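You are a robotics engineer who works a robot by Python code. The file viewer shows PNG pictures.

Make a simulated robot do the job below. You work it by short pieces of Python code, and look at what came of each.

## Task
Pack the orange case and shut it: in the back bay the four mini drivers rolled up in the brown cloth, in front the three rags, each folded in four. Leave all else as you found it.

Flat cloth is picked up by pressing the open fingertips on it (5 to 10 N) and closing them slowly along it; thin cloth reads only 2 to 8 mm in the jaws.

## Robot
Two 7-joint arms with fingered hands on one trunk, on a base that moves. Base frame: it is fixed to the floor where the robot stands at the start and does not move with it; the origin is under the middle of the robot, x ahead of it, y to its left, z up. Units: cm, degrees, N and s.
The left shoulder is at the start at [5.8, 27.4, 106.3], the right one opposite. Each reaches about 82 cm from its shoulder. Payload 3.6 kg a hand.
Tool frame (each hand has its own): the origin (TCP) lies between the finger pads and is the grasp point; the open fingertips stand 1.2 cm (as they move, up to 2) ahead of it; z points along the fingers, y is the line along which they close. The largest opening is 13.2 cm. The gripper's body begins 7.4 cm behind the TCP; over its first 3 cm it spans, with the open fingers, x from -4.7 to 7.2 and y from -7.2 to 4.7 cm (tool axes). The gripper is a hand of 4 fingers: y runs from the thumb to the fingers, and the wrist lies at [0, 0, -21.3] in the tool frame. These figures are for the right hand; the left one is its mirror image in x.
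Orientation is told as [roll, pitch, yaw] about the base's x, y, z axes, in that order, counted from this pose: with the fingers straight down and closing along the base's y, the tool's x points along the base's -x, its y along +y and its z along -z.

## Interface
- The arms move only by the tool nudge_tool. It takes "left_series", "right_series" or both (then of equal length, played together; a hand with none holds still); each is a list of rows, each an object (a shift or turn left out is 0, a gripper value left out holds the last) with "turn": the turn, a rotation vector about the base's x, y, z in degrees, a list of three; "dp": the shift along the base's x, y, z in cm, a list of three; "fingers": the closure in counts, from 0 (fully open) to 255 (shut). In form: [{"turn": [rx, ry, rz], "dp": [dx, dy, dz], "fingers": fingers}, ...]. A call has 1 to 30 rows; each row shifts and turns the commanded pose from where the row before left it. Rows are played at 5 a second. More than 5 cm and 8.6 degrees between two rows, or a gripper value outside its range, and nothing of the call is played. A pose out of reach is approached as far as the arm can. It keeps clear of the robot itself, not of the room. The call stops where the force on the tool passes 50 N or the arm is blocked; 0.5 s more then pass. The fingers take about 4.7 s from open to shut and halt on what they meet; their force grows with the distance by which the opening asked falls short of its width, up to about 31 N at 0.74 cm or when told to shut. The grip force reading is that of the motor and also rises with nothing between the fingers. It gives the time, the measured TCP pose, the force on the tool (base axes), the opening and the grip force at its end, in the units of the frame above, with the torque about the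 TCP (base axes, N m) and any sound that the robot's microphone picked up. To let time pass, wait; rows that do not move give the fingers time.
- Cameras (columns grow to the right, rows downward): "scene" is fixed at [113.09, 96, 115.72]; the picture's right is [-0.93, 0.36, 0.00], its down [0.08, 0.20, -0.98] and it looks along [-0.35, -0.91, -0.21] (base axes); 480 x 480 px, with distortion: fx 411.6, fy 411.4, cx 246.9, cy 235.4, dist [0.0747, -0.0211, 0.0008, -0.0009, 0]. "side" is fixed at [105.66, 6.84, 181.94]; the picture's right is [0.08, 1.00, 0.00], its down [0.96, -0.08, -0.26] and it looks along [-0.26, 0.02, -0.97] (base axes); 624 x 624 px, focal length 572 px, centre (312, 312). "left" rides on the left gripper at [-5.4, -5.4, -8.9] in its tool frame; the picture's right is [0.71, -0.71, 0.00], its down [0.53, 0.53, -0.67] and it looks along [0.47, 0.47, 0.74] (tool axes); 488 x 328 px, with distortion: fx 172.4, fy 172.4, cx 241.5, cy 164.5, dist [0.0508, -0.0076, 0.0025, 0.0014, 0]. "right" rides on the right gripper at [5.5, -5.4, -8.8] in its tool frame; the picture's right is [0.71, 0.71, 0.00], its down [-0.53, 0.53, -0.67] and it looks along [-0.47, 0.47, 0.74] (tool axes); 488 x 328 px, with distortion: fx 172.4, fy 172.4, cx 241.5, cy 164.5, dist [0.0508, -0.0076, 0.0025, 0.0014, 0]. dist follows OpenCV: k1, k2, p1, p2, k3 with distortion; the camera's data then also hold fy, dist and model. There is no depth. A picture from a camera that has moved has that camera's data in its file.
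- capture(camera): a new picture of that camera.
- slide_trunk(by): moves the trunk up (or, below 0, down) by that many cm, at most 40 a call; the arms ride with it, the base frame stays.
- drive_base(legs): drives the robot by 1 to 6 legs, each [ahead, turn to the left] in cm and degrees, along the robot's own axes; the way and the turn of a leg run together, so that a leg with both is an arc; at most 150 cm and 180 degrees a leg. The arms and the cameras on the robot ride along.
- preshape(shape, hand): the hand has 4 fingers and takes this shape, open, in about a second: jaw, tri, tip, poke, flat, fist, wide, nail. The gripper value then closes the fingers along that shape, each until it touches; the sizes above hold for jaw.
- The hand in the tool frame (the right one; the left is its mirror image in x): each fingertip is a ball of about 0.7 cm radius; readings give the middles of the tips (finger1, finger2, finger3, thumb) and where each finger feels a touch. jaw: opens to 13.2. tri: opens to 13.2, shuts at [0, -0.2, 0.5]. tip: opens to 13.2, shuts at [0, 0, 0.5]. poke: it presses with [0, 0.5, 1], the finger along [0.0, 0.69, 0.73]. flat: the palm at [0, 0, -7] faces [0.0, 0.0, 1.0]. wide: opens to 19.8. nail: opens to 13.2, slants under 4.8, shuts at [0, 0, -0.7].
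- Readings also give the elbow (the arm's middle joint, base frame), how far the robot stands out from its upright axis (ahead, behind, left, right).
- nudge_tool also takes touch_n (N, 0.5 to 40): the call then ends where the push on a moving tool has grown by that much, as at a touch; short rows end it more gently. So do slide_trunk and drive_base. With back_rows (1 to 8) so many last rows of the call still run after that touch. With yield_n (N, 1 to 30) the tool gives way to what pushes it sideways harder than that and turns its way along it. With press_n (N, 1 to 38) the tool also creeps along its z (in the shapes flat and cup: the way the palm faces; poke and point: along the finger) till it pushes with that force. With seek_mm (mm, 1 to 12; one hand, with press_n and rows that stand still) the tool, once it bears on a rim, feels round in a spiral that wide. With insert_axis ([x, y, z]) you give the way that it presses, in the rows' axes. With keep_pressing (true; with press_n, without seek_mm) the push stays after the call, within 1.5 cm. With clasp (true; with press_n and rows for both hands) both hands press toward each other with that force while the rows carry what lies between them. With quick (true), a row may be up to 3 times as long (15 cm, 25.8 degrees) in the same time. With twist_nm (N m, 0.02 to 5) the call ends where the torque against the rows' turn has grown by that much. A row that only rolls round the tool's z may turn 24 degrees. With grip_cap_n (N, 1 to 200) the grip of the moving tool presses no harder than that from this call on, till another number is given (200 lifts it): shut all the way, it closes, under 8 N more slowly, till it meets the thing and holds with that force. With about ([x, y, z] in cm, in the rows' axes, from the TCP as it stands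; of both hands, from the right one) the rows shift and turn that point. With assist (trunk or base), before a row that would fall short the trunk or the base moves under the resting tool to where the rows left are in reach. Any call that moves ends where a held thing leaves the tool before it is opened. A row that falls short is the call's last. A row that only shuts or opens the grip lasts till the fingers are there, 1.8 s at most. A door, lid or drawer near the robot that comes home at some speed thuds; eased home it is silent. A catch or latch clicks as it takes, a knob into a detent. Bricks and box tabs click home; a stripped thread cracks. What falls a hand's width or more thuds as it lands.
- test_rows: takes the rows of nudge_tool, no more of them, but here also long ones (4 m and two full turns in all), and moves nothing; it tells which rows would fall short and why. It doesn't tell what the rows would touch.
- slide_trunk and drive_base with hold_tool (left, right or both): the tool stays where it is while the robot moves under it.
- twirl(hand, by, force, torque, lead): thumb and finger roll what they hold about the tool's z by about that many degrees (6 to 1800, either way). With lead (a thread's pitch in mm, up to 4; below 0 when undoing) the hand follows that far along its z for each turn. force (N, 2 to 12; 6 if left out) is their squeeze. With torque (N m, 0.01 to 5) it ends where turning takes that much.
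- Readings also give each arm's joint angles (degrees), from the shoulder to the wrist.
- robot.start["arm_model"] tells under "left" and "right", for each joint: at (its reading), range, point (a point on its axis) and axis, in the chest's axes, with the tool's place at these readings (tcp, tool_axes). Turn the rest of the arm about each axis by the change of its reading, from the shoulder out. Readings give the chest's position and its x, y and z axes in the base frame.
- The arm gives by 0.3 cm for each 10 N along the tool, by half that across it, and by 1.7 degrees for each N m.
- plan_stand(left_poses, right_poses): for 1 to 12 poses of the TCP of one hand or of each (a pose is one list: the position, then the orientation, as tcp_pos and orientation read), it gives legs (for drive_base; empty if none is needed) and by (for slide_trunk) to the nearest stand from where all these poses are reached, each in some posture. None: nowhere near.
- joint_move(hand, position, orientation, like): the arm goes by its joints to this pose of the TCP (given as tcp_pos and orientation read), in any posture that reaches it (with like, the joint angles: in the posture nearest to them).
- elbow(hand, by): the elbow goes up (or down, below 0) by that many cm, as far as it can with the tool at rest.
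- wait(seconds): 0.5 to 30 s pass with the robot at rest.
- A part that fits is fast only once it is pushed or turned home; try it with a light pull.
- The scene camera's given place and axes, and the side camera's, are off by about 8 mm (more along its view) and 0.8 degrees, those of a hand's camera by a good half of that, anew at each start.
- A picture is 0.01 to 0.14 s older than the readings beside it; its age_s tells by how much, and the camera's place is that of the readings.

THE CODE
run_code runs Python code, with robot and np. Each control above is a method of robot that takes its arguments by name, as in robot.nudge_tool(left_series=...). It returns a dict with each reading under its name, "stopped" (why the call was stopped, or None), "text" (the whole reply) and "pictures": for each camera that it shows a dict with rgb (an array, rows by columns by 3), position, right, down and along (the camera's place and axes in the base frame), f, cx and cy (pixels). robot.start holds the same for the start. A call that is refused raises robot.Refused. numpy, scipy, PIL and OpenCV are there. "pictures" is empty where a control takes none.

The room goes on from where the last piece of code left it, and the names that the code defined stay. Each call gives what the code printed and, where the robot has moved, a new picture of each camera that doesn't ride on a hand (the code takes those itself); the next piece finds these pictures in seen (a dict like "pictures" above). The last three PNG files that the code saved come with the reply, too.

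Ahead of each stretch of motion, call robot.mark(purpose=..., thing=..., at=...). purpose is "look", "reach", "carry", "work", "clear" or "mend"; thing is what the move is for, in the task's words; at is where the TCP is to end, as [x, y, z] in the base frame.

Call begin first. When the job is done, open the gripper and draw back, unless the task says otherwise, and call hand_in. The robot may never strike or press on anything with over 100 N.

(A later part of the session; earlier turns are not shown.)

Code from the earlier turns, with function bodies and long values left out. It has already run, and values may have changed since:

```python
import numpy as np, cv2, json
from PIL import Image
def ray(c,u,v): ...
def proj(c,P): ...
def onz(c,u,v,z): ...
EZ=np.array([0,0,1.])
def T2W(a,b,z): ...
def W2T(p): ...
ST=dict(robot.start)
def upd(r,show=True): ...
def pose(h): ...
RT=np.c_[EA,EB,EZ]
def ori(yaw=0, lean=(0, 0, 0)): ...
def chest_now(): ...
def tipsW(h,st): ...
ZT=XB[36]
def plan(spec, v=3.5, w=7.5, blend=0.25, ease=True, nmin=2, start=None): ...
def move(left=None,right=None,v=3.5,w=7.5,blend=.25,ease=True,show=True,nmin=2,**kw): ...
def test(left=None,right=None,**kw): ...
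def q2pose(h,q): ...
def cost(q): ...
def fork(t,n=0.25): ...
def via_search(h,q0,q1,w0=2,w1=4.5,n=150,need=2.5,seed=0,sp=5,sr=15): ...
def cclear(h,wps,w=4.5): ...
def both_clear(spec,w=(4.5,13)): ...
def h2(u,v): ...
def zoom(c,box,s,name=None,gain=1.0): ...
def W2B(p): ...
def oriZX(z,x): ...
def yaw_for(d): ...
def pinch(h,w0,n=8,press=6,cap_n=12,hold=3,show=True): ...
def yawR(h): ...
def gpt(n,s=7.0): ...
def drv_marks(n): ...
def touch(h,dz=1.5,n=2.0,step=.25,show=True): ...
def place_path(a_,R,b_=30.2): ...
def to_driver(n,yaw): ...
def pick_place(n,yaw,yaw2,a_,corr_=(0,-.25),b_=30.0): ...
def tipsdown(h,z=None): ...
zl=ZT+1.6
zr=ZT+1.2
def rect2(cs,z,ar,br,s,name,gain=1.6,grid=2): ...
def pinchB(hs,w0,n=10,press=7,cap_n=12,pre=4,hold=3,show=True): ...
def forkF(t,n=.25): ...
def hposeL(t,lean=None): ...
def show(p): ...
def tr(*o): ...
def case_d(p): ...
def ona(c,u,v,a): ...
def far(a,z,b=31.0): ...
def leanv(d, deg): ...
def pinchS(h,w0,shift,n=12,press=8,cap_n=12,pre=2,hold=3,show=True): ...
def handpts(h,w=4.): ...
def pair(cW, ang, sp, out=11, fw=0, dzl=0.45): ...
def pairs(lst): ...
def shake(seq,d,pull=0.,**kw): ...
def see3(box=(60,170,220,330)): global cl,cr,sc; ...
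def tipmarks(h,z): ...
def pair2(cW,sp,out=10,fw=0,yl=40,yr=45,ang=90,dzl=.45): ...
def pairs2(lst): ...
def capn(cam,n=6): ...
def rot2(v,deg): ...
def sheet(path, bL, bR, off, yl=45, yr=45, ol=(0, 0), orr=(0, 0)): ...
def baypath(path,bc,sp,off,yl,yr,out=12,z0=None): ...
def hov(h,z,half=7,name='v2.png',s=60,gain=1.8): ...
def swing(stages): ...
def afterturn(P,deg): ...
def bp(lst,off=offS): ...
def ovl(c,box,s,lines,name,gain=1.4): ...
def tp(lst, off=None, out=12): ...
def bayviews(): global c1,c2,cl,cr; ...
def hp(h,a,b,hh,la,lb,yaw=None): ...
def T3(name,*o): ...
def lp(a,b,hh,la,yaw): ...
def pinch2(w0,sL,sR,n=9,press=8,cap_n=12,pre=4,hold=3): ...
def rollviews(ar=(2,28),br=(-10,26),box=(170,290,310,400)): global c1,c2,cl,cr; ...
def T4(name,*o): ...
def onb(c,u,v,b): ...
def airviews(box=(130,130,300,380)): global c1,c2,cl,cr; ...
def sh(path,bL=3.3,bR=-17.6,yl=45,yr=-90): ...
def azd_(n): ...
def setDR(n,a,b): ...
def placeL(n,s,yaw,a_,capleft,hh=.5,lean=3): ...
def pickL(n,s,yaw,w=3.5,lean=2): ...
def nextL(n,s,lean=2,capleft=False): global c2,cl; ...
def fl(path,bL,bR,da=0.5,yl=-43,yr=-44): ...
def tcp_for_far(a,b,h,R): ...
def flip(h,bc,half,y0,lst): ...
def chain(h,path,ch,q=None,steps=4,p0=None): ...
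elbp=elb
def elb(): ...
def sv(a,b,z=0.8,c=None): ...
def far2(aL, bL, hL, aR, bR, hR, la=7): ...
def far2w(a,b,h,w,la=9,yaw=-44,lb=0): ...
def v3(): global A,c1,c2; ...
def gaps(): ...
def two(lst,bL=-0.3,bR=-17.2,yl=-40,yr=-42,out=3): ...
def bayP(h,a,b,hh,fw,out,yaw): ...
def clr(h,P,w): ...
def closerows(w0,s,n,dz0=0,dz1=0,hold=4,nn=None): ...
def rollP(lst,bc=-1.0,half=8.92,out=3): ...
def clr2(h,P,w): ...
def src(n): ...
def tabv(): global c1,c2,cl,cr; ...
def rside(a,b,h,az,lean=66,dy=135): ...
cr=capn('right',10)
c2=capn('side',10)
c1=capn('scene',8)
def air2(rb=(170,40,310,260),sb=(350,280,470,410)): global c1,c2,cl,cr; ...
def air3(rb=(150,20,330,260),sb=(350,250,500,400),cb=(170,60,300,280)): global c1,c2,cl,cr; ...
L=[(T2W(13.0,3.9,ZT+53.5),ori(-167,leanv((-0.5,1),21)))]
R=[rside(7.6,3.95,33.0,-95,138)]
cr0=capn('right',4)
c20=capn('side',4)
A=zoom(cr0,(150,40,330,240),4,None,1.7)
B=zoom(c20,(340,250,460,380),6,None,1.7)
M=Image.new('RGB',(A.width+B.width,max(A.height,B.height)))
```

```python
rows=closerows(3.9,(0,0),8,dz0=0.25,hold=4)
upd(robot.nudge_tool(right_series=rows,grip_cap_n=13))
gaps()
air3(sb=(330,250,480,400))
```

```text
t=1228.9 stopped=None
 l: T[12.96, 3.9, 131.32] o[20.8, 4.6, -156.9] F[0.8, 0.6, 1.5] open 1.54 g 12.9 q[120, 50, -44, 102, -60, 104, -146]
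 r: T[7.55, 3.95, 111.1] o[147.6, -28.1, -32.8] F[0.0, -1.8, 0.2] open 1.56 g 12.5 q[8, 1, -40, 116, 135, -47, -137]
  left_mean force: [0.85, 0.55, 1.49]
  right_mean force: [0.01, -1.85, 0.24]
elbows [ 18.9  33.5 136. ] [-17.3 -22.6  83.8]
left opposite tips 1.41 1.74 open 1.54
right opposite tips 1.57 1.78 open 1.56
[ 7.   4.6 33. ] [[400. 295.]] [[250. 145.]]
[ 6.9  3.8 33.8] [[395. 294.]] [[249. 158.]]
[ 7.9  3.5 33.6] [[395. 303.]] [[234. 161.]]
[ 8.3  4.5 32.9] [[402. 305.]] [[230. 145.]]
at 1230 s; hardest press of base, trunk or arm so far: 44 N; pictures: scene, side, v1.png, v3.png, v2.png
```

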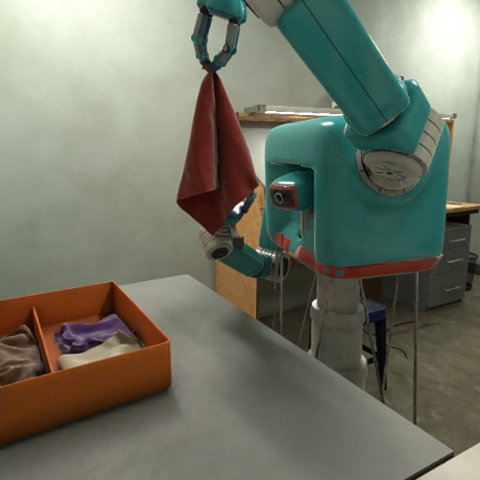

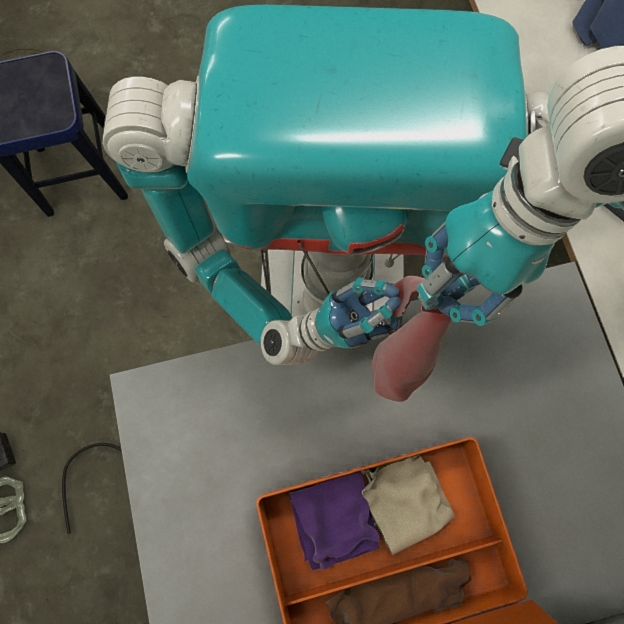

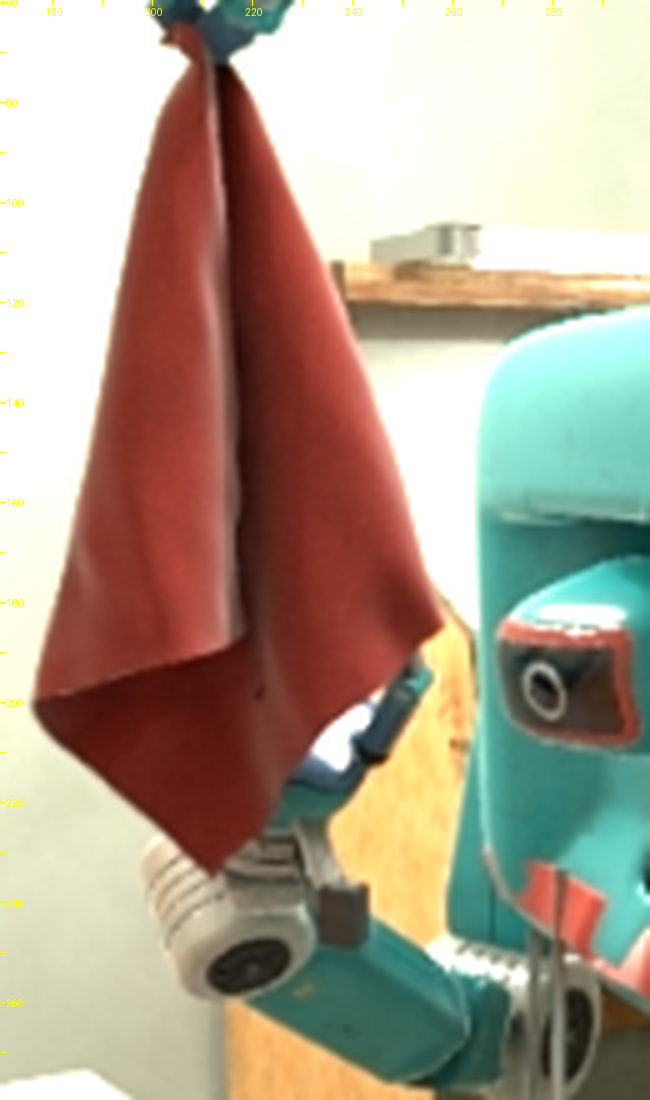

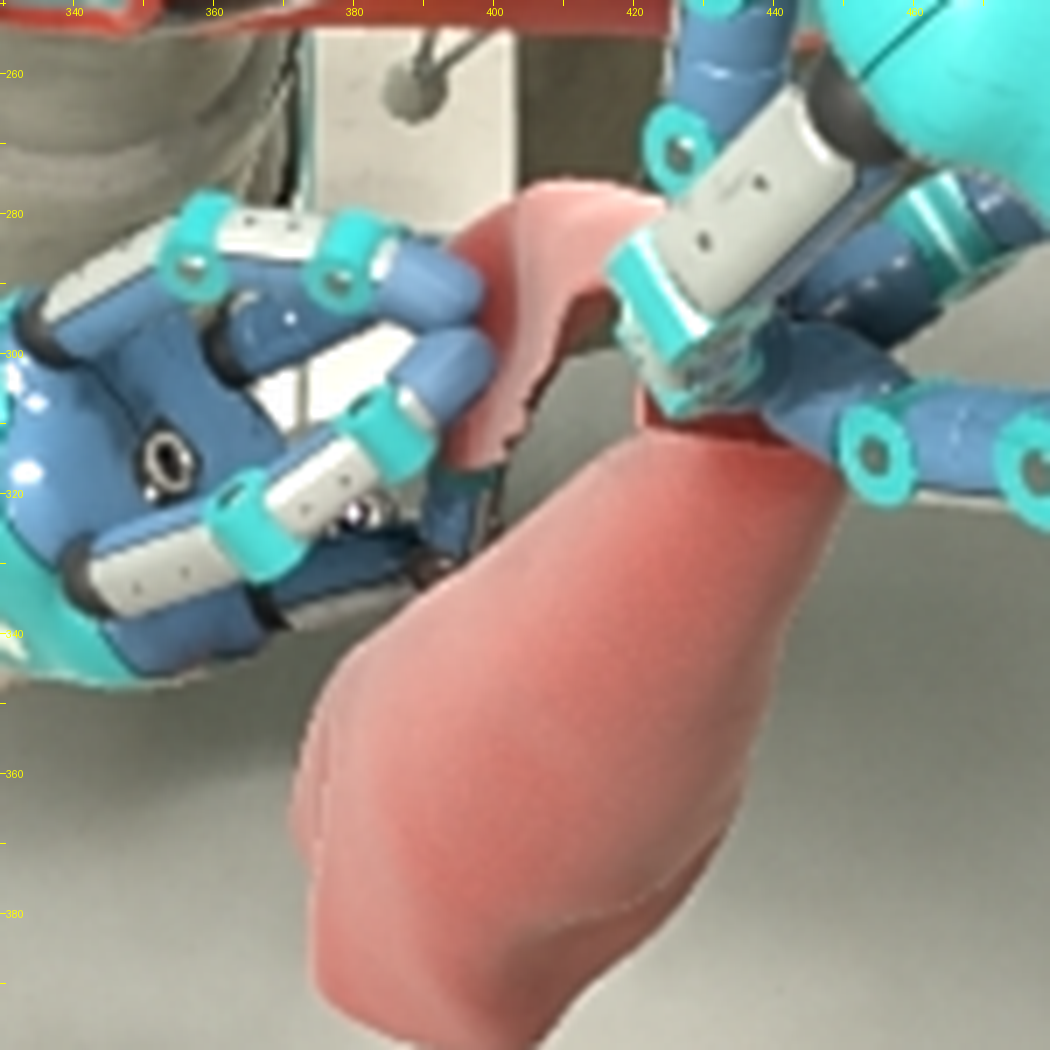

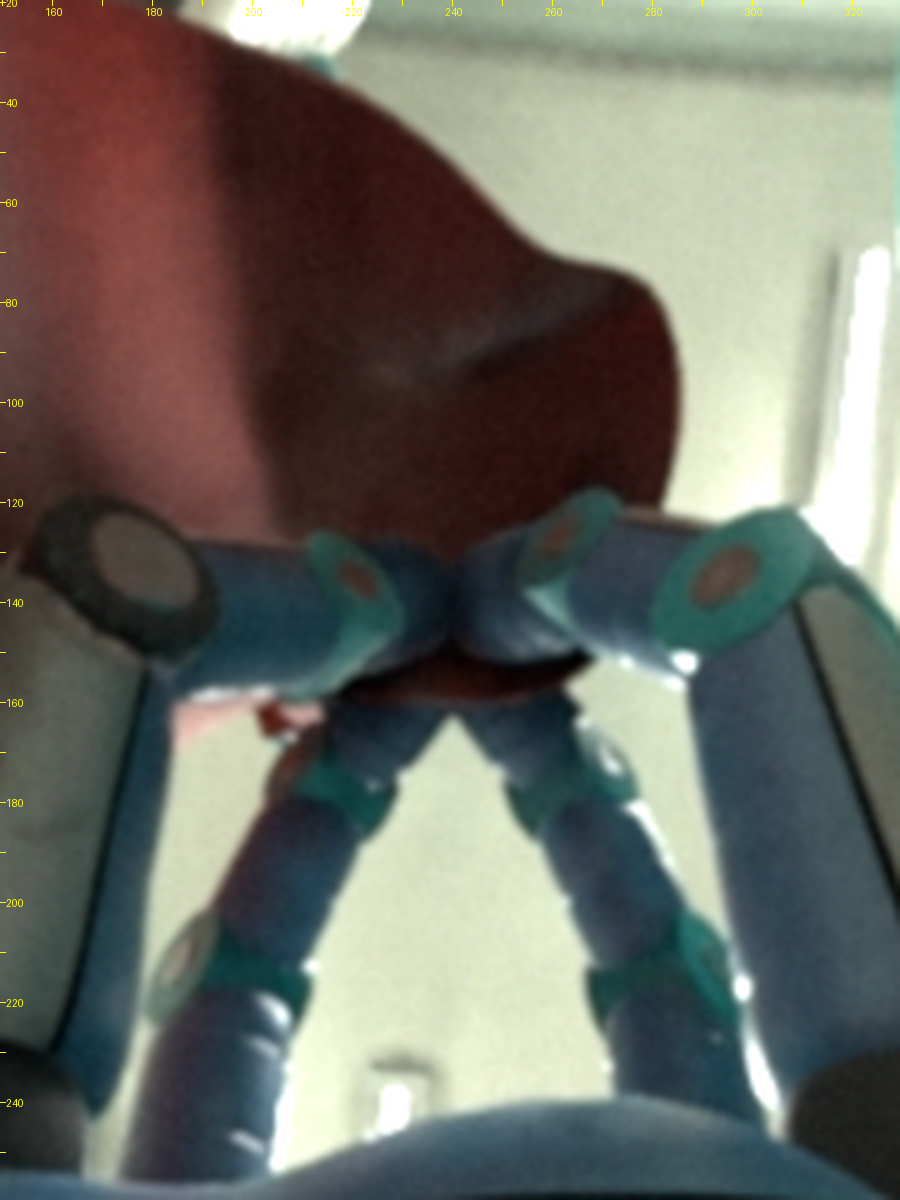

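```python
def side(path,aF=21.3,sp=20.5,yl=-135,off=0):
    # path: (b,h,tangent,leanL(a,b),leanR(a,b),right yaw)
    L=[];R=[]
    for b,h,t,lL,lR,yr in path:
        tb,tz=np.cos(np.radians(t)),np.sin(np.radians(t))
        L.append((T2W(aF,b-off*tb,zl+h-off*tz),ori(yl,leanv(lL,np.hypot(*lL)))))
        R.append((T2W(aF-sp,b+off*tb,zr+h+off*tz),ori(yr,leanv(lR,np.hypot(*lR)))))
    return L,R
SW_L=[(T2W(16,1,ZT+48),ori(-155,leanv((-.3,1),22))),(T2W(21,-6,ZT+39),ori(-143,leanv((-.2,1),22))),(T2W(23,-13,ZT+31),ori(-135,leanv((-.2,1),22)))]
SW_R=[rside(7,-6,31.8,-95,108),rside(5,-13,29.5,-92,68),rside(3.5,-16.5,28,-85,35,130)]
P1=[(-16.5,25.5,90,(-4,20),(8,-20),45),(-17.4,22.1,90,(-4,18),(9,-20),45),(-11.1,18.9,75,(-4,18),(9,-22),45),(-1.1,12,65,(-6,16),(9,-25),45),(-2.7,8.9,95,(-8,14),(8,-22),35),
    (-7.1,7.3,115,(-8,12),(4,-14),10),(-11.1,4.3,150,(-8,6),(0,-6),-20),(-13.1,2.1,170,(-8,2),(-1,-3),-40),(-13.7,.9,180,(-8,0),(-1,-3),-45)]
L1,R1=side(P1)
L=SW_L+L1;R=SW_R+R1
print([round(np.linalg.norm(l[0]-r[0]),1) for l,r in zip(L,R)])
ch=chest_now()
for h,P in(('left',L),('right',R)):
    for q,e1,e2,_ in chain(h,P,ch,p0=pose(h)): print(h,q.round(0),round(e1,1),round(e2,1),elbp(h,q,ch))
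both_clear({'left':L,'right':R},(1.5,1.5));r=test(L,R)
```

```text
[np.float64(19.8), np.float64(19.9), np.float64(20.0), np.float64(20.5), np.float64(20.5), np.float64(20.5), np.float64(20.5), np.float64(20.5), np.float64(20.5), np.float64(20.5), np.float64(20.5), np.float64(20.5)]
left [ 113.   49.  -49.  106.  -65.   95. -137.] 0.0 0.0 [21. 33. 55.]
left [ 105.   40.  -59.  100.  -77.   85. -130.] 0.0 0.0 [23. 29. 50.]
left [ 101.   28.  -66.   90.  -86.   78. -124.] 0.0 0.0 [24. 23. 46.]
left [ 101.   21.  -70.   85.  -89.   75. -122.] 0.0 0.0 [23. 19. 44.]
left [  99.   17.  -72.   82.  -90.   74. -123.] 0.0 0.0 [23. 18. 43.]
left [  94.   28.  -74.   98.  -94.   72. -118.] 0.0 0.0 [25. 24. 41.]
left [  85.   41.  -81.  117. -105.   69. -113.] 0.0 0.0 [25. 33. 38.]
left [  84.   36.  -84.  113. -110.   69. -111.] 0.0 0.0 [25. 30. 37.]
left [  85.   26.  -85.  102. -109.   70. -113.] 0.0 0.0 [25. 25. 36.]
left [  86.   14.  -87.   86. -106.   73. -117.] 0.0 0.0 [23. 19. 34.]
left [  85.    7.  -88.   75. -104.   74. -121.] 0.0 0.0 [21. 15. 33.]
left [  85.    3.  -89.   69. -103.   75. -124.] 0.0 0.0 [20. 14. 32.]
right [  19.   36.  -28.  131.  132.  -42. -111.] 0.0 0.0 [-16. -42.  13.]
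right [ 36.  66. -25. 136. 128. -55. -90.] 0.0 0.0 [-15. -52.  28.]
right [ 61.  70. -35. 137. 120. -76. -71.] 0.0 0.0 [-10. -52.  37.]
right [ 72.  65. -43. 140. 119. -86. -58.] 0.0 0.0 [ -6. -50.  39.]
right [ 67.  66. -46. 141. 114. -84. -62.] 0.0 0.0 [ -7. -51.  37.]
right [ 68.  53. -54. 141. 102. -80. -50.] 0.0 0.0 [ -2. -47.  34.]
right [ 66.  32. -68. 134.  81. -76. -40.] 0.0 0.0 [  4. -39.  27.]
right [ 63.  33. -72. 134.  76. -77. -32.] 0.0 0.0 [  3. -39.  26.]
right [ 61.  36. -73. 138.  71. -85.  -7.] 0.0 0.0 [  1. -41.  26.]
right [ 56.  38. -75. 139.  62. -93.  22.] 0.0 0.0 [ -1. -42.  24.]
right [ 50.  39. -75. 138.  56. -96.  37.] 0.0 0.0 [ -3. -43.  22.]
right [ 48.  41. -75. 138.  54. -95.  40.] 0.0 0.0 [ -4. -43.  21.]
min hands, caseL, caseR, tableL, tableR [ 4.5  3.  17.8  1.2  0.8]
37 rows: every row is in reach
left fingertips at the last pose, as now bent (base frame): [[101.7, 3.6, 80.0], [102.7, 3.9, 80.3], [102.5, 4.8, 80.3], [101.3, 5.0, 79.9]]
right fingertips at the last pose, as now bent (base frame): [[81.3, 1.6, 79.8], [82.5, 1.7, 79.8], [82.6, 0.6, 79.9], [81.5, 0.3, 79.8]]
at 1230 s; hardest press of base, trunk or arm so far: 44 N; pictures: scene, side
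```

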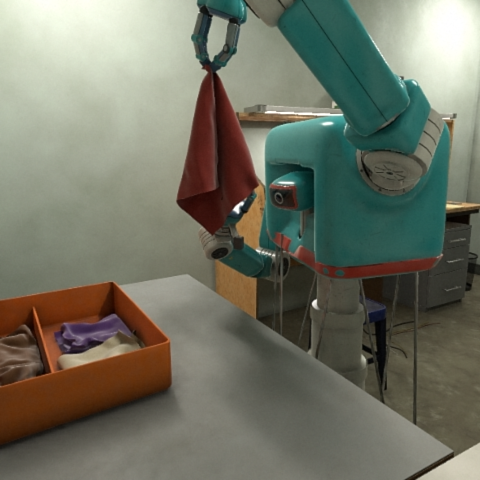

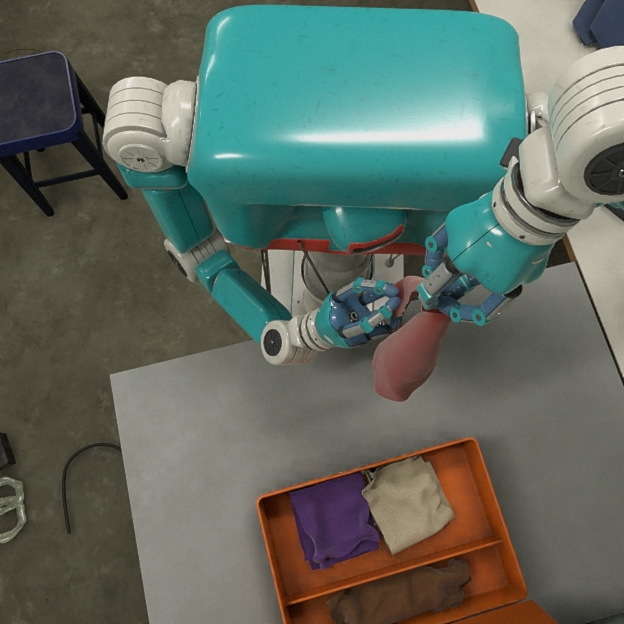

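```python
Ls,Rs=side([(-16.5,25.5,90,(-4,20),(8,-20),45)],aF=22.3,sp=20.3)
L=SW_L[:2]+[(T2W(22.5,-12.5,ZT+32),ori(-135,leanv((-.2,1),22)))]+Ls;R=SW_R[:2]+[rside(3.2,-16.3,28.3,-85,38,130)]+Rs
print([round(np.linalg.norm(l[0]-r[0]),1) for l,r in zip(L,R)])
rows=plan({'left':L,'right':R},2.0,5.5);pl=pose('left')[0].copy();pr=pose('right')[0].copy();d=[]
for a,b in zip(rows['left_series'],rows['right_series']): pl+=a['dp'];pr+=b['dp'];d.append(np.linalg.norm(pl-pr))
print(len(d),np.round(d,1))
r=test(L,R)
if 'every row' in r['text'] and max(d)<20.9:
    robot.mark(purpose='work',thing='red rag, spread between both hands',at=L[-1][0].round(1).tolist())
    move(L,R,v=2.0,w=5.5);gaps()
    c1=capn('scene',8);c2=capn('side',8);cr=capn('right',5);cl=capn('left',5)
    zoom(c1,(110,170,280,350),6,'v1.png',1.8);zoom(c2,(190,290,370,490),5,'v3.png',1.7)
    A=zoom(cl,(40,0,448,328),2.2,None,1.7);B=zoom(cr,(40,0,448,328),2.2,None,1.6);M=Image.new('RGB',(A.width,A.height*2));M.paste(A,(0,0));M.paste(B,(0,A.height));M.save('v2.png')
```

```text
[np.float64(19.8), np.float64(19.9), np.float64(20.0), np.float64(20.3)]
24 [20.8 20.5 20.1 19.8 19.7 19.7 19.7 19.5 19.3 19.2 19.3 19.4 19.6 19.8
 19.7 19.6 19.6 19.7 19.9 20.  20.  20.1 20.2 20.3]
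18 rows: every row is in reach
left fingertips at the last pose, as now bent (base frame): [[103.1, 1.0, 104.9], [104.2, 1.3, 105.0], [104.0, 2.1, 104.7], [102.8, 2.2, 104.3]]
right fingertips at the last pose, as now bent (base frame): [[83.0, -2.2, 104.3], [83.0, -1.1, 104.7], [84.0, -1.0, 104.6], [84.3, -2.0, 104.1]]
t=1234.8 stopped=None
 l: T[22.26, -16.55, 104.91] o[17.2, -11.2, -127.6] F[-1.0, 0.0, 1.9] open 1.54 g 13.5 q[100, 21, -69, 84, -89, 76, -124]
 r: T[2.15, -16.51, 104.65] o[19.7, -8.1, 52.7] F[2.0, 0.5, 0.3] open 1.43 g 13.0 q[74, 64, -45, 137, 119, -86, -60]
elbows [ 23.   19.5 122.1] [ -5.3 -49.7 117.5]
left opposite tips 1.49 1.74 open 1.54
right opposite tips 1.54 1.65 open 1.43
at 1238 s; hardest press of base, trunk or arm so far: 44 N; pictures: scene, side, v1.png, v3.png, v2.png
```

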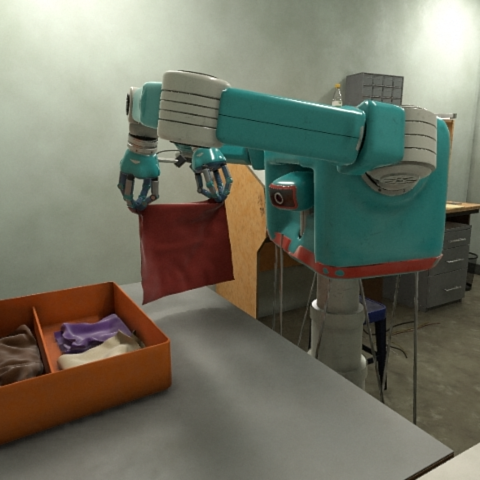

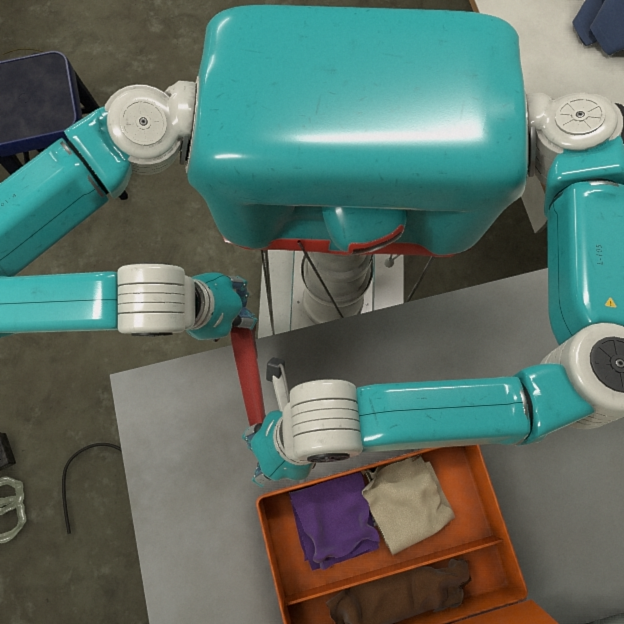

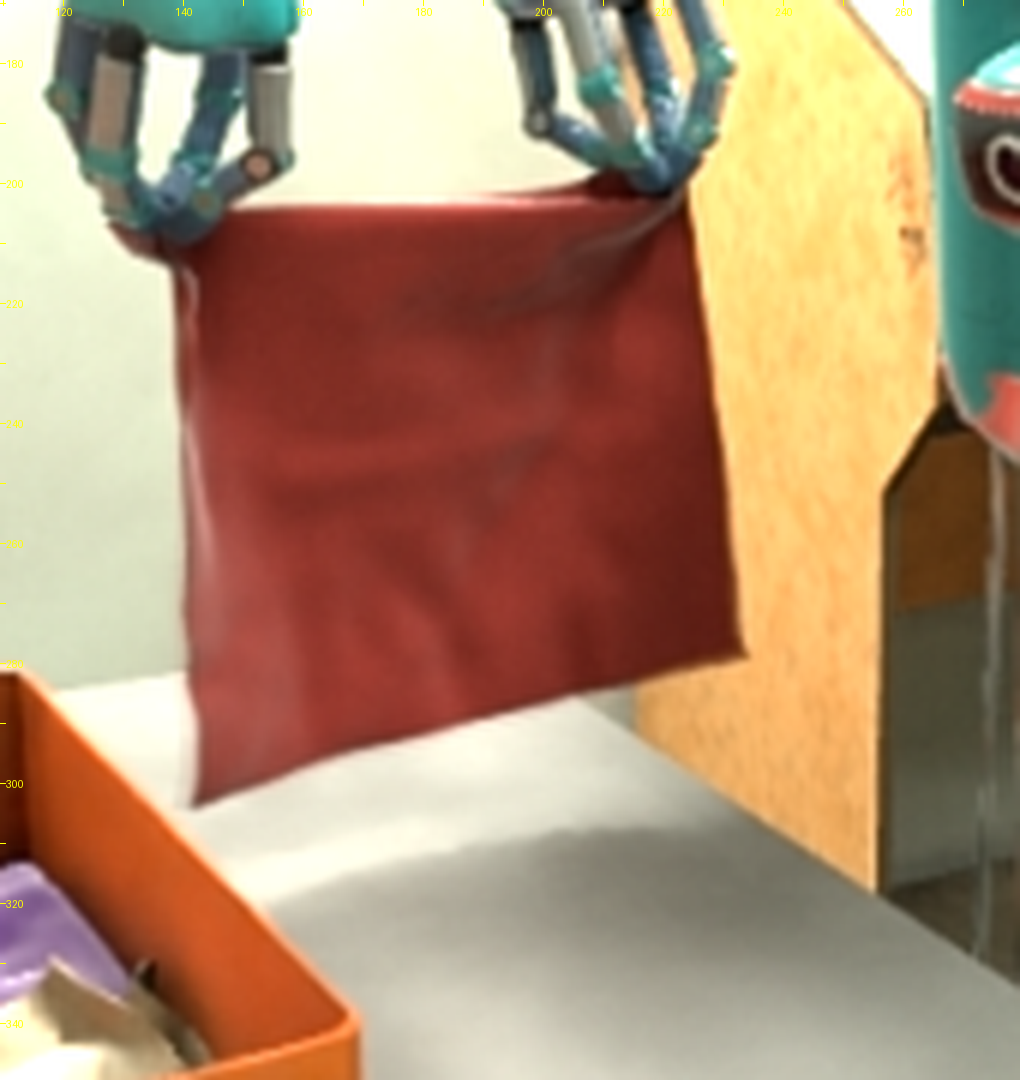

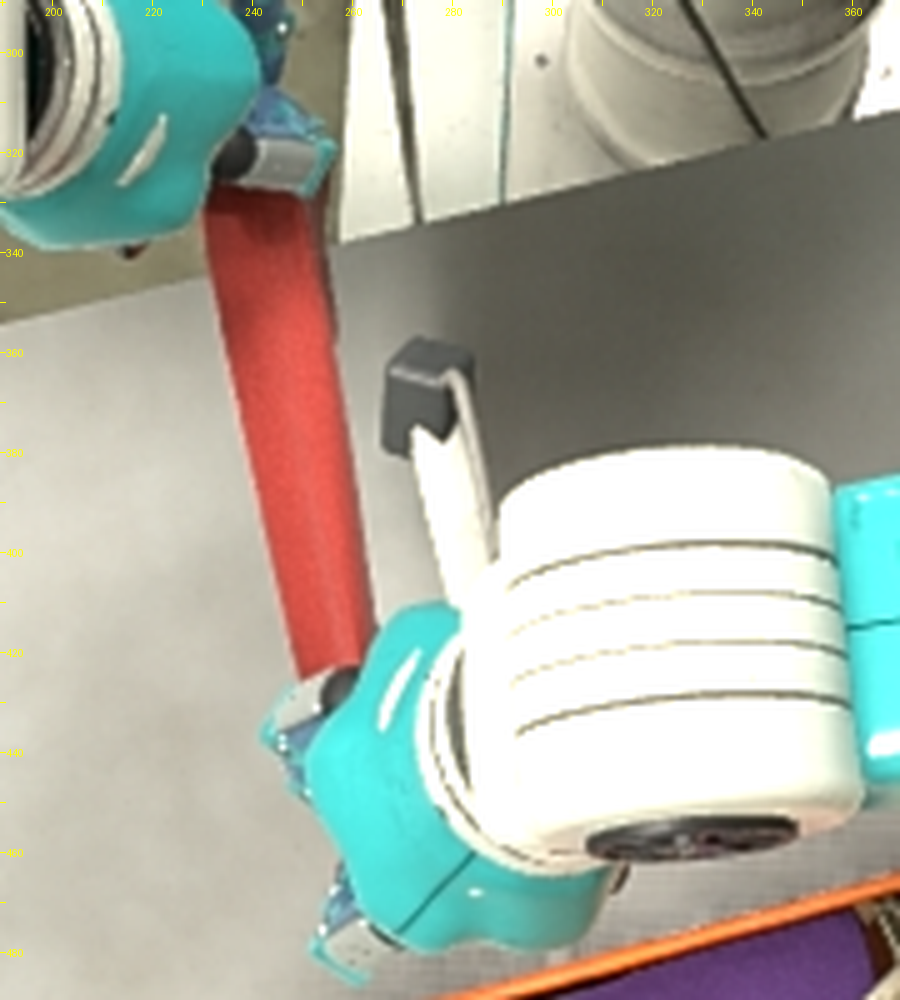

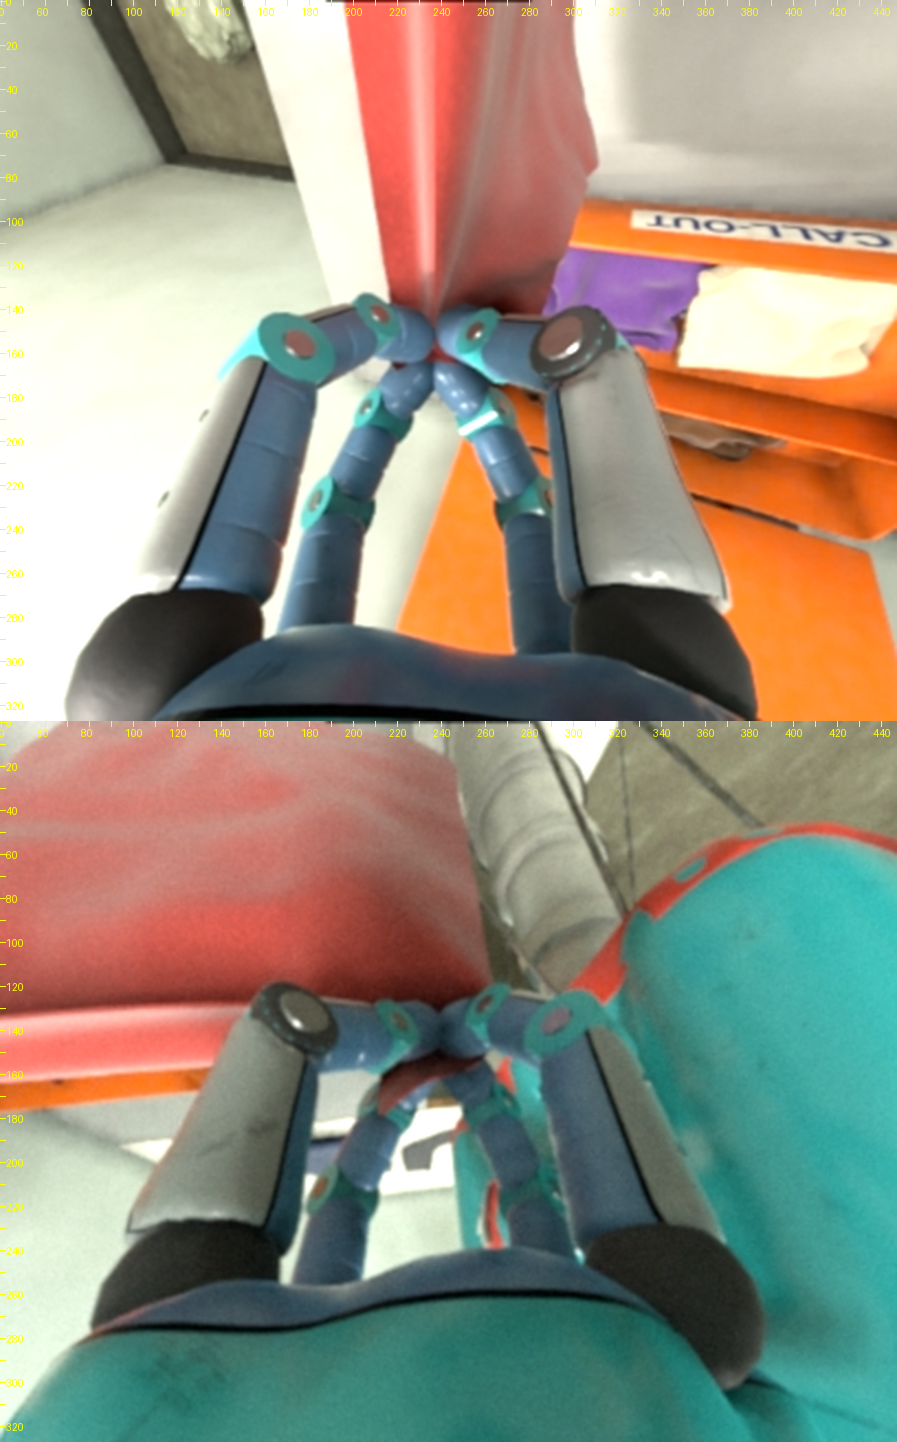

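```python
T4('far bottom',(c1,141.5,304),(cl,311,75))
zoom(cr,(150,0,330,200),5,'v2.png',1.6)
for b in (-14,-15.5,-17):
    o,d=ray(c1,234,278.5);oT=W2T(o);dT=RT.T@d;print(b,(oT+dT*(b-oT[1])/dT[1]-[0,0,ZT]).round(1))
for nm,uv in (('top mid',(180,203.5)),('top L',(147,204)),('tab',(128,207)),('near top',(224,201)),('bottom mid',(190,290))):
    o,d=ray(c1,*uv);oT=W2T(o);dT=RT.T@d;print(nm,(oT+dT*(-16.5-oT[1])/dT[1]-[0,0,ZT]).round(1))
for h in('left','right'):
    t=tipsW(h,ST);print(h,(W2T(t.mean(0))-[0,0,ZT]).round(1),proj(c1,t.mean(0)))
```

```text
far bottom [ 23.5 -13.2   4.4] [0.24, 0.24]
-14 [ -0.6 -14.    6.1]
-15.5 [ -1.4 -15.5   5.6]
-17 [ -2.2 -17.    5.1]
top mid [ 12.2 -16.5  25.9]
top L [ 20.  -16.5  26.3]
tab [ 24.2 -16.5  25.9]
near top [  0.7 -16.5  25.8]
bottom mid [ 10.4 -16.5   4.3]
left [ 22.2 -16.6  26.9] [[136.75147963 201.87011887]]
right [  2.1 -16.4  26.6] [[218.90346907 198.15550164]]
at 1238 s; hardest press of base, trunk or arm so far: 44 N; pictures: v2.png
```

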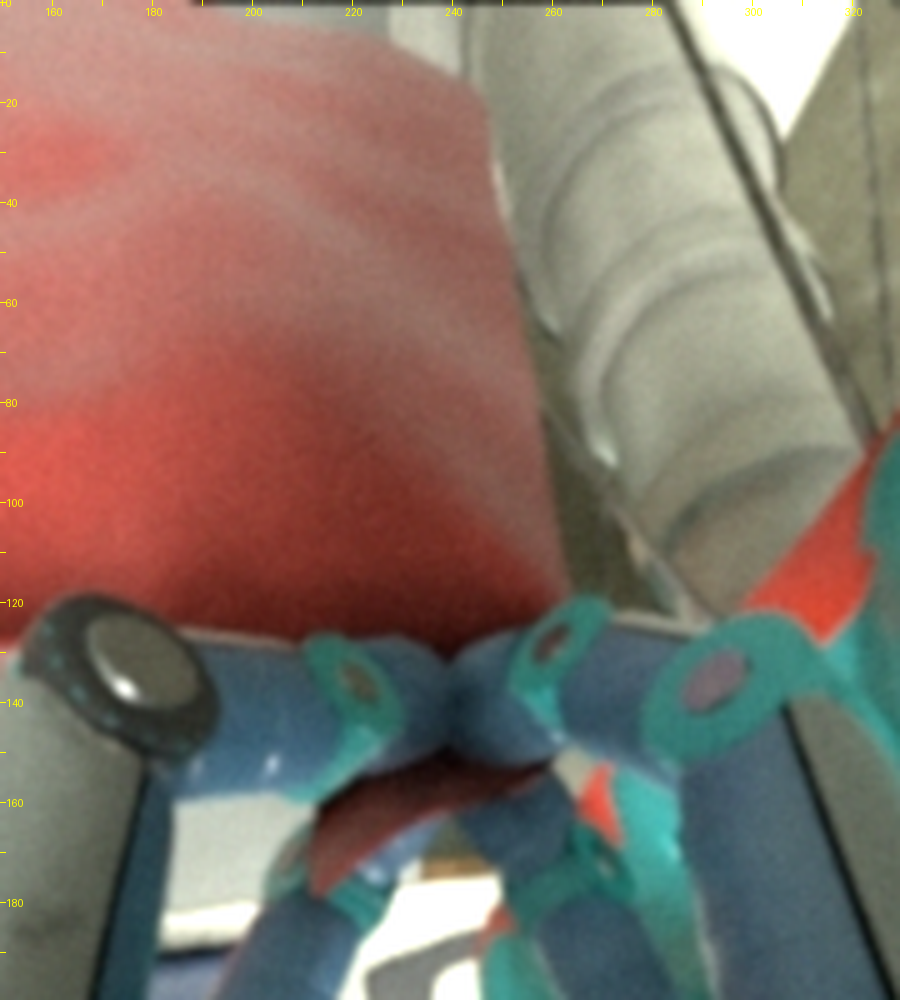

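```python
T4('near bottom',(c1,234,278.5),(cr,246,18))
P1=[(-19.5,22.4,90,(-4,20),(8,-20),45),(-18,20.4,90,(-4,20),(8,-20),45),(-13,19.6,82,(-4,18),(9,-21),45),(-8,16.5,72,(-4,18),(9,-23),45),(-1.7,11,65,(-7,16),(9,-25),42),(-3.1,8.1,95,(-10,14),(8,-22),30)]
L,R=side(P1,aF=22.3,sp=19.7,off=-0.55)
both_clear({'left':L,'right':R},(1.5,1.5));r=test(L,R)
if 'every row' in r['text']:
    robot.mark(purpose='work',thing='red rag, first fold',at=L[-1][0].round(1).tolist())
    move(L,R,v=1.4,w=5);gaps()
    def fv():
        global c1,c2,cl,cr
        c1=capn('scene',8);c2=capn('side',8);cr=capn('right',5);cl=capn('left',5)
        zoom(c1,(130,230,300,380),6,'v1.png',1.8);zoom(c2,(220,300,400,490),5,'v3.png',1.7)
        A=zoom(cl,(40,0,448,328),2.2,None,1.7);B=zoom(cr,(40,0,448,328),2.2,None,1.6);M=Image.new('RGB',(A.width,A.height*2));M.paste(A,(0,0));M.paste(B,(0,A.height));M.save('v2.png')
    fv()
```

```text
near bottom [ -1.4 -15.2   5.7] [0.11, 0.11]
min hands, caseL, caseR, tableL, tableR [ 3.6  3.4 20.4  8.6  7. ]
12 rows: every row is in reach
left fingertips at the last pose, as now bent (base frame): [[101.1, 14.2, 87.9], [102.1, 14.5, 88.2], [102.0, 15.5, 88.0], [100.8, 15.5, 87.5]]
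right fingertips at the last pose, as now bent (base frame): [[81.3, 11.4, 86.3], [81.5, 12.5, 86.7], [82.5, 12.4, 86.4], [82.4, 11.4, 86.1]]
t=1243.5 stopped=None
 l: T[22.33, -3.16, 88.11] o[16.8, -2.4, -126.6] F[0.4, 0.1, 2.2] open 1.54 g 13.2 q[84, 35, -84, 112, -112, 70, -111]
 r: T[2.5, -3.08, 86.59] o[23.2, -4.0, 38.4] F[0.2, 0.4, 0.3] open 1.43 g 13.0 q[62, 34, -72, 130, 76, -75, -31]
elbows [ 25.5  29.3 114.7] [  2.2 -39.7 103.7]
left opposite tips 1.42 1.74 open 1.54
right opposite tips 1.54 1.51 open 1.43
at 1244 s; hardest press of base, trunk or arm so far: 44 N; pictures: scene, side, v1.png, v3.png, v2.png
```

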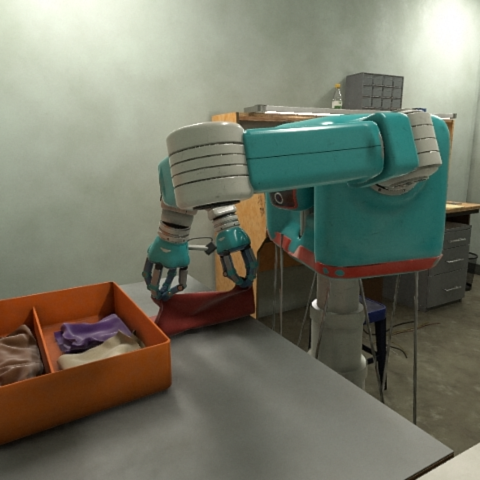

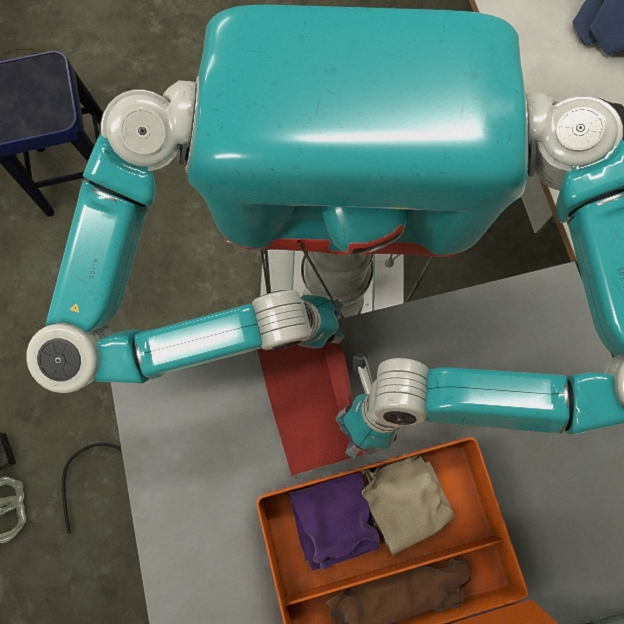

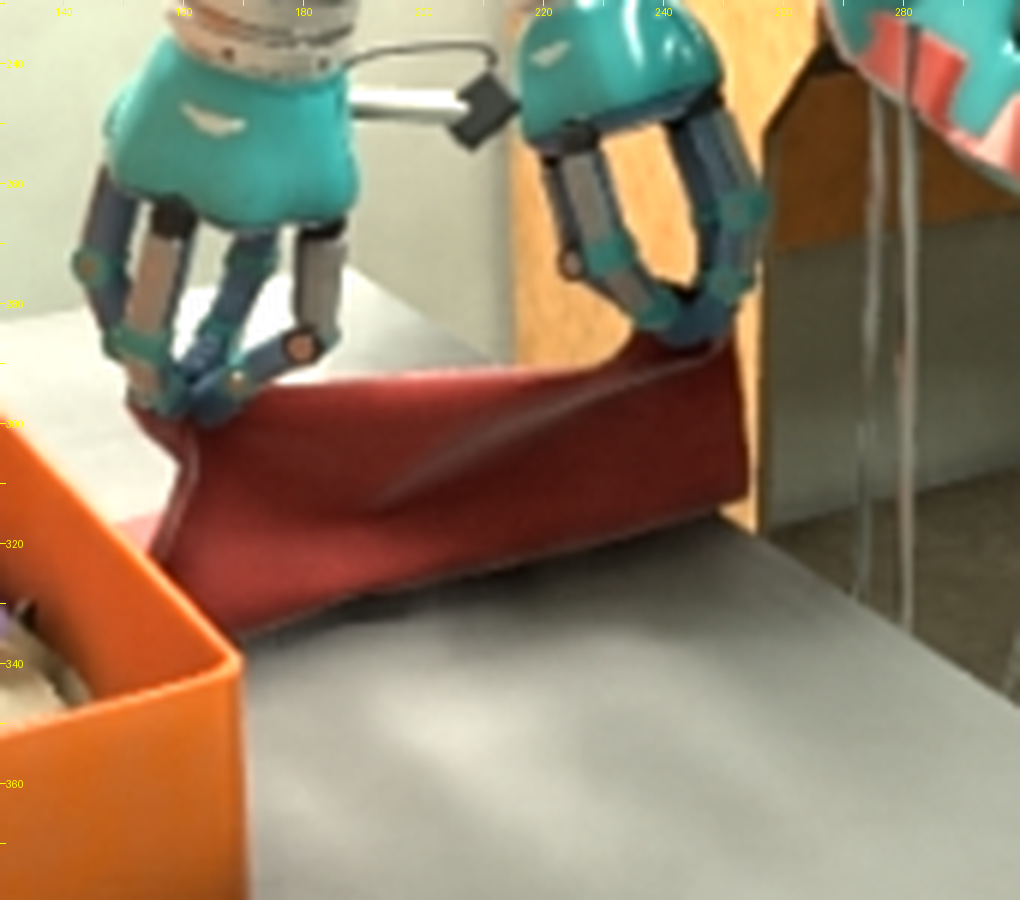

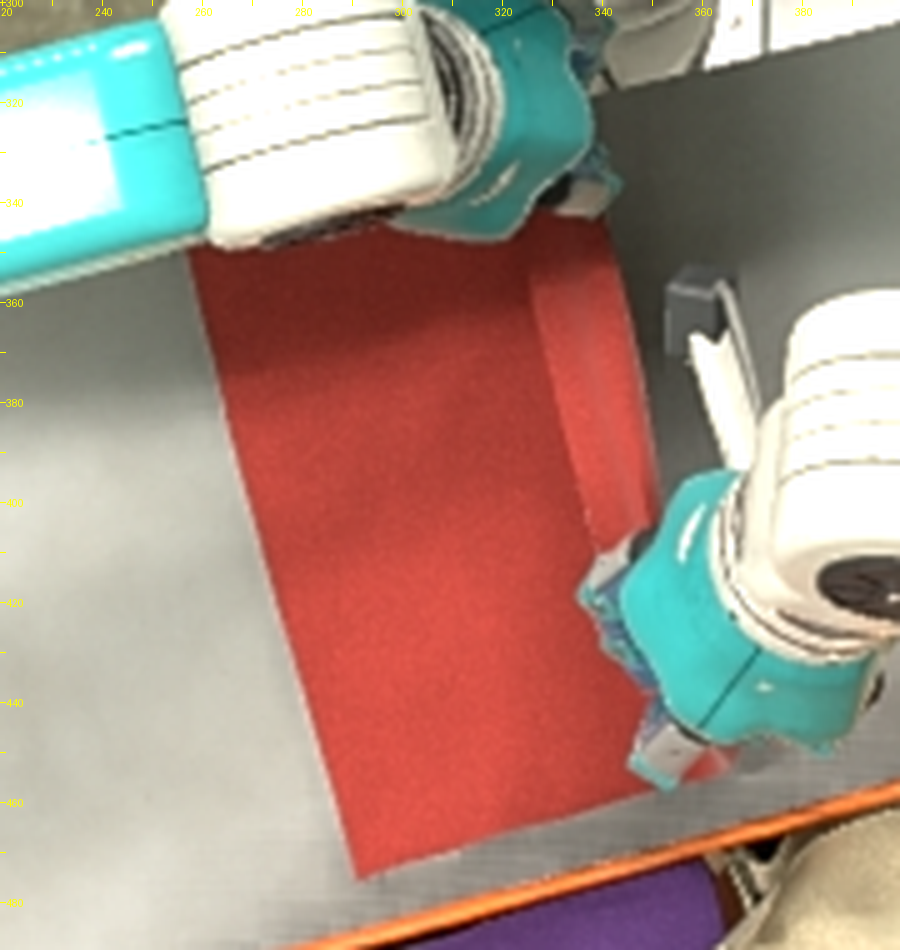

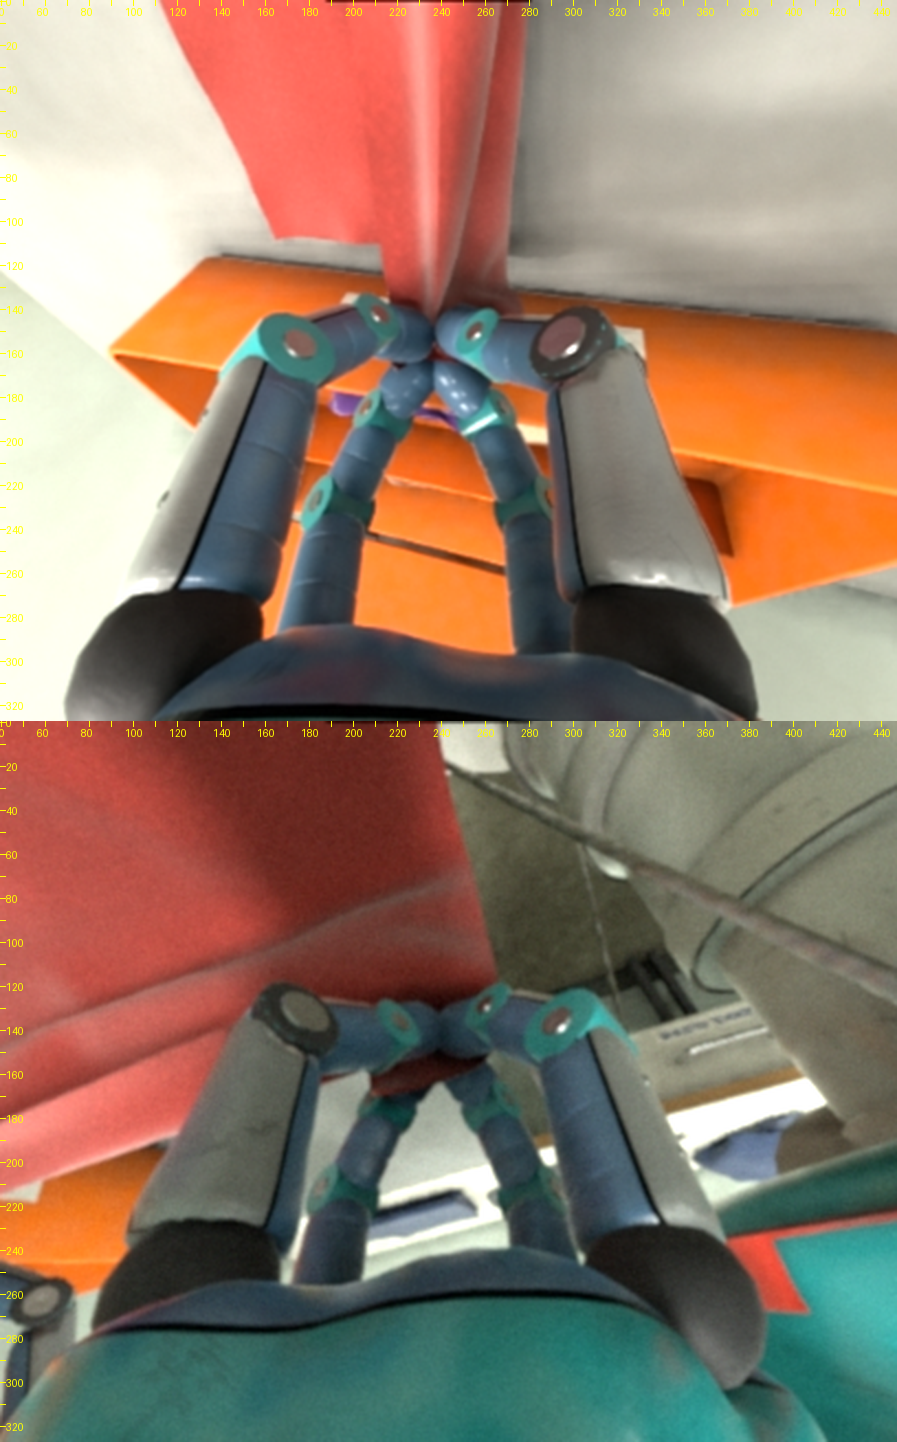

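```python
for uv in [(291,475),(257,350),(275,413),(345,459),(366,454)]: print(uv,W2T(onz(c2,*uv,ZT+.15)).round(1))
print('left cam corner',W2T(onz(cl,164,108,ZT+.15)).round(1), W2T(onz(cl,120,10,ZT+.15)).round(1))
for uv in [(326,358),(338,408),(341,345),(351,398)]: print('lip',uv,W2T(onz(c2,*uv,ZT+8)).round(1))
for h in('left','right'):
    t=tipsW(h,ST);print(h,(W2T(t.mean(0))-[0,0,ZT]).round(1),proj(c2,t.mean(0)))
print(W2T(onz(cr,239,2,ZT+.15)).round(1),W2T(onz(cr,252,70,ZT+.3)).round(1))
for uv in [(254,312),(252,286),(170,336),(128,295)]:
    o,d=ray(c1,*uv);oT=W2T(o);dT=RT.T@d;print(uv,(oT+dT*(-3.1-oT[1])/dT[1]-[0,0,ZT]).round(1))
```

```text
(291, 475) [ 25.5 -15.2  78. ]
(257, 350) [  2.5 -16.3  78. ]
(275, 413) [ 14.5 -15.6  78. ]
(345, 459) [25.1 -5.4 78. ]
(366, 454) [25.2 -1.6 78. ]
left cam corner [ 26.3 -15.8  78. ] [ 16.9 -15.8  78. ]
lip (326, 358) [ 8.3 -4.9 85.9]
lip (338, 408) [16.9 -5.  85.9]
lip (341, 345) [ 6.8 -1.8 85.9]
lip (351, 398) [15.8 -2.5 85.9]
left [22.2 -3.2 10.1] [[357.85882951 436.54337662]]
right [ 2.5 -3.   8.5] [[328.21240741 322.10366779]]
[-0.3 -7.1 78. ] [-0.4 -2.4 78.2]
(254, 312) [-0.  -3.1  1.1]
(252, 286) [ 0.5 -3.1  7.5]
(170, 336) [20.4 -3.1  0.1]
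(128, 295) [28.5 -3.1 10.6]
at 1244 s; hardest press of base, trunk or arm so far: 44 N; pictures: none, as the robot has not moved
```

```python
P2=[(-7.0,6.7,115,(-12,12),(4,-14),5),(-10.9,4.0,150,(-14,6),(0,-6),-22),(-12.8,2.1,170,(-15,2),(-1,-3),-40),(-13.3,.8,180,(-15,0),(-1,-3),-45)]
L,R=side(P2,aF=22.6,sp=20.0,off=-0.25)
# the right's grip is a little further along the sheet, but the free edge is skewed the other way
for i,db in enumerate((0,.2,.4,.5)):
    R[i]=(R[i][0]-RT@np.array([0,db*1.4,0])+EZ*(.1*i),R[i][1]);L[i]=(L[i][0]+RT@np.array([0,db*.6,0]),L[i][1])
print(W2T(L[-1][0]).round(1),W2T(R[-1][0]).round(1))
both_clear({'left':L,'right':R},(1.5,1.5));both_clear({'left':L,'right':R},(3.6,3.6));r=test(L,R)
```

```text
[ 22.6 -13.2  80.3] [  2.6 -13.8  80.2]
min hands, caseL, caseR, tableL, tableR [ 3.2  2.1 20.1  1.   1. ]
min hands, caseL, caseR, tableL, tableR [ 3.2  1.9 19.7  0.8  1. ]
13 rows: every row is in reach
left fingertips at the last pose, as now bent (base frame): [[103.0, 4.3, 79.9], [104.0, 4.6, 80.3], [103.8, 5.5, 80.3], [102.6, 5.7, 79.8]]
right fingertips at the last pose, as now bent (base frame): [[83.1, 1.8, 80.0], [84.2, 1.9, 80.0], [84.3, 0.9, 79.9], [83.3, 0.7, 79.9]]
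at 1244 s; hardest press of base, trunk or arm so far: 44 N; pictures: scene, side
```

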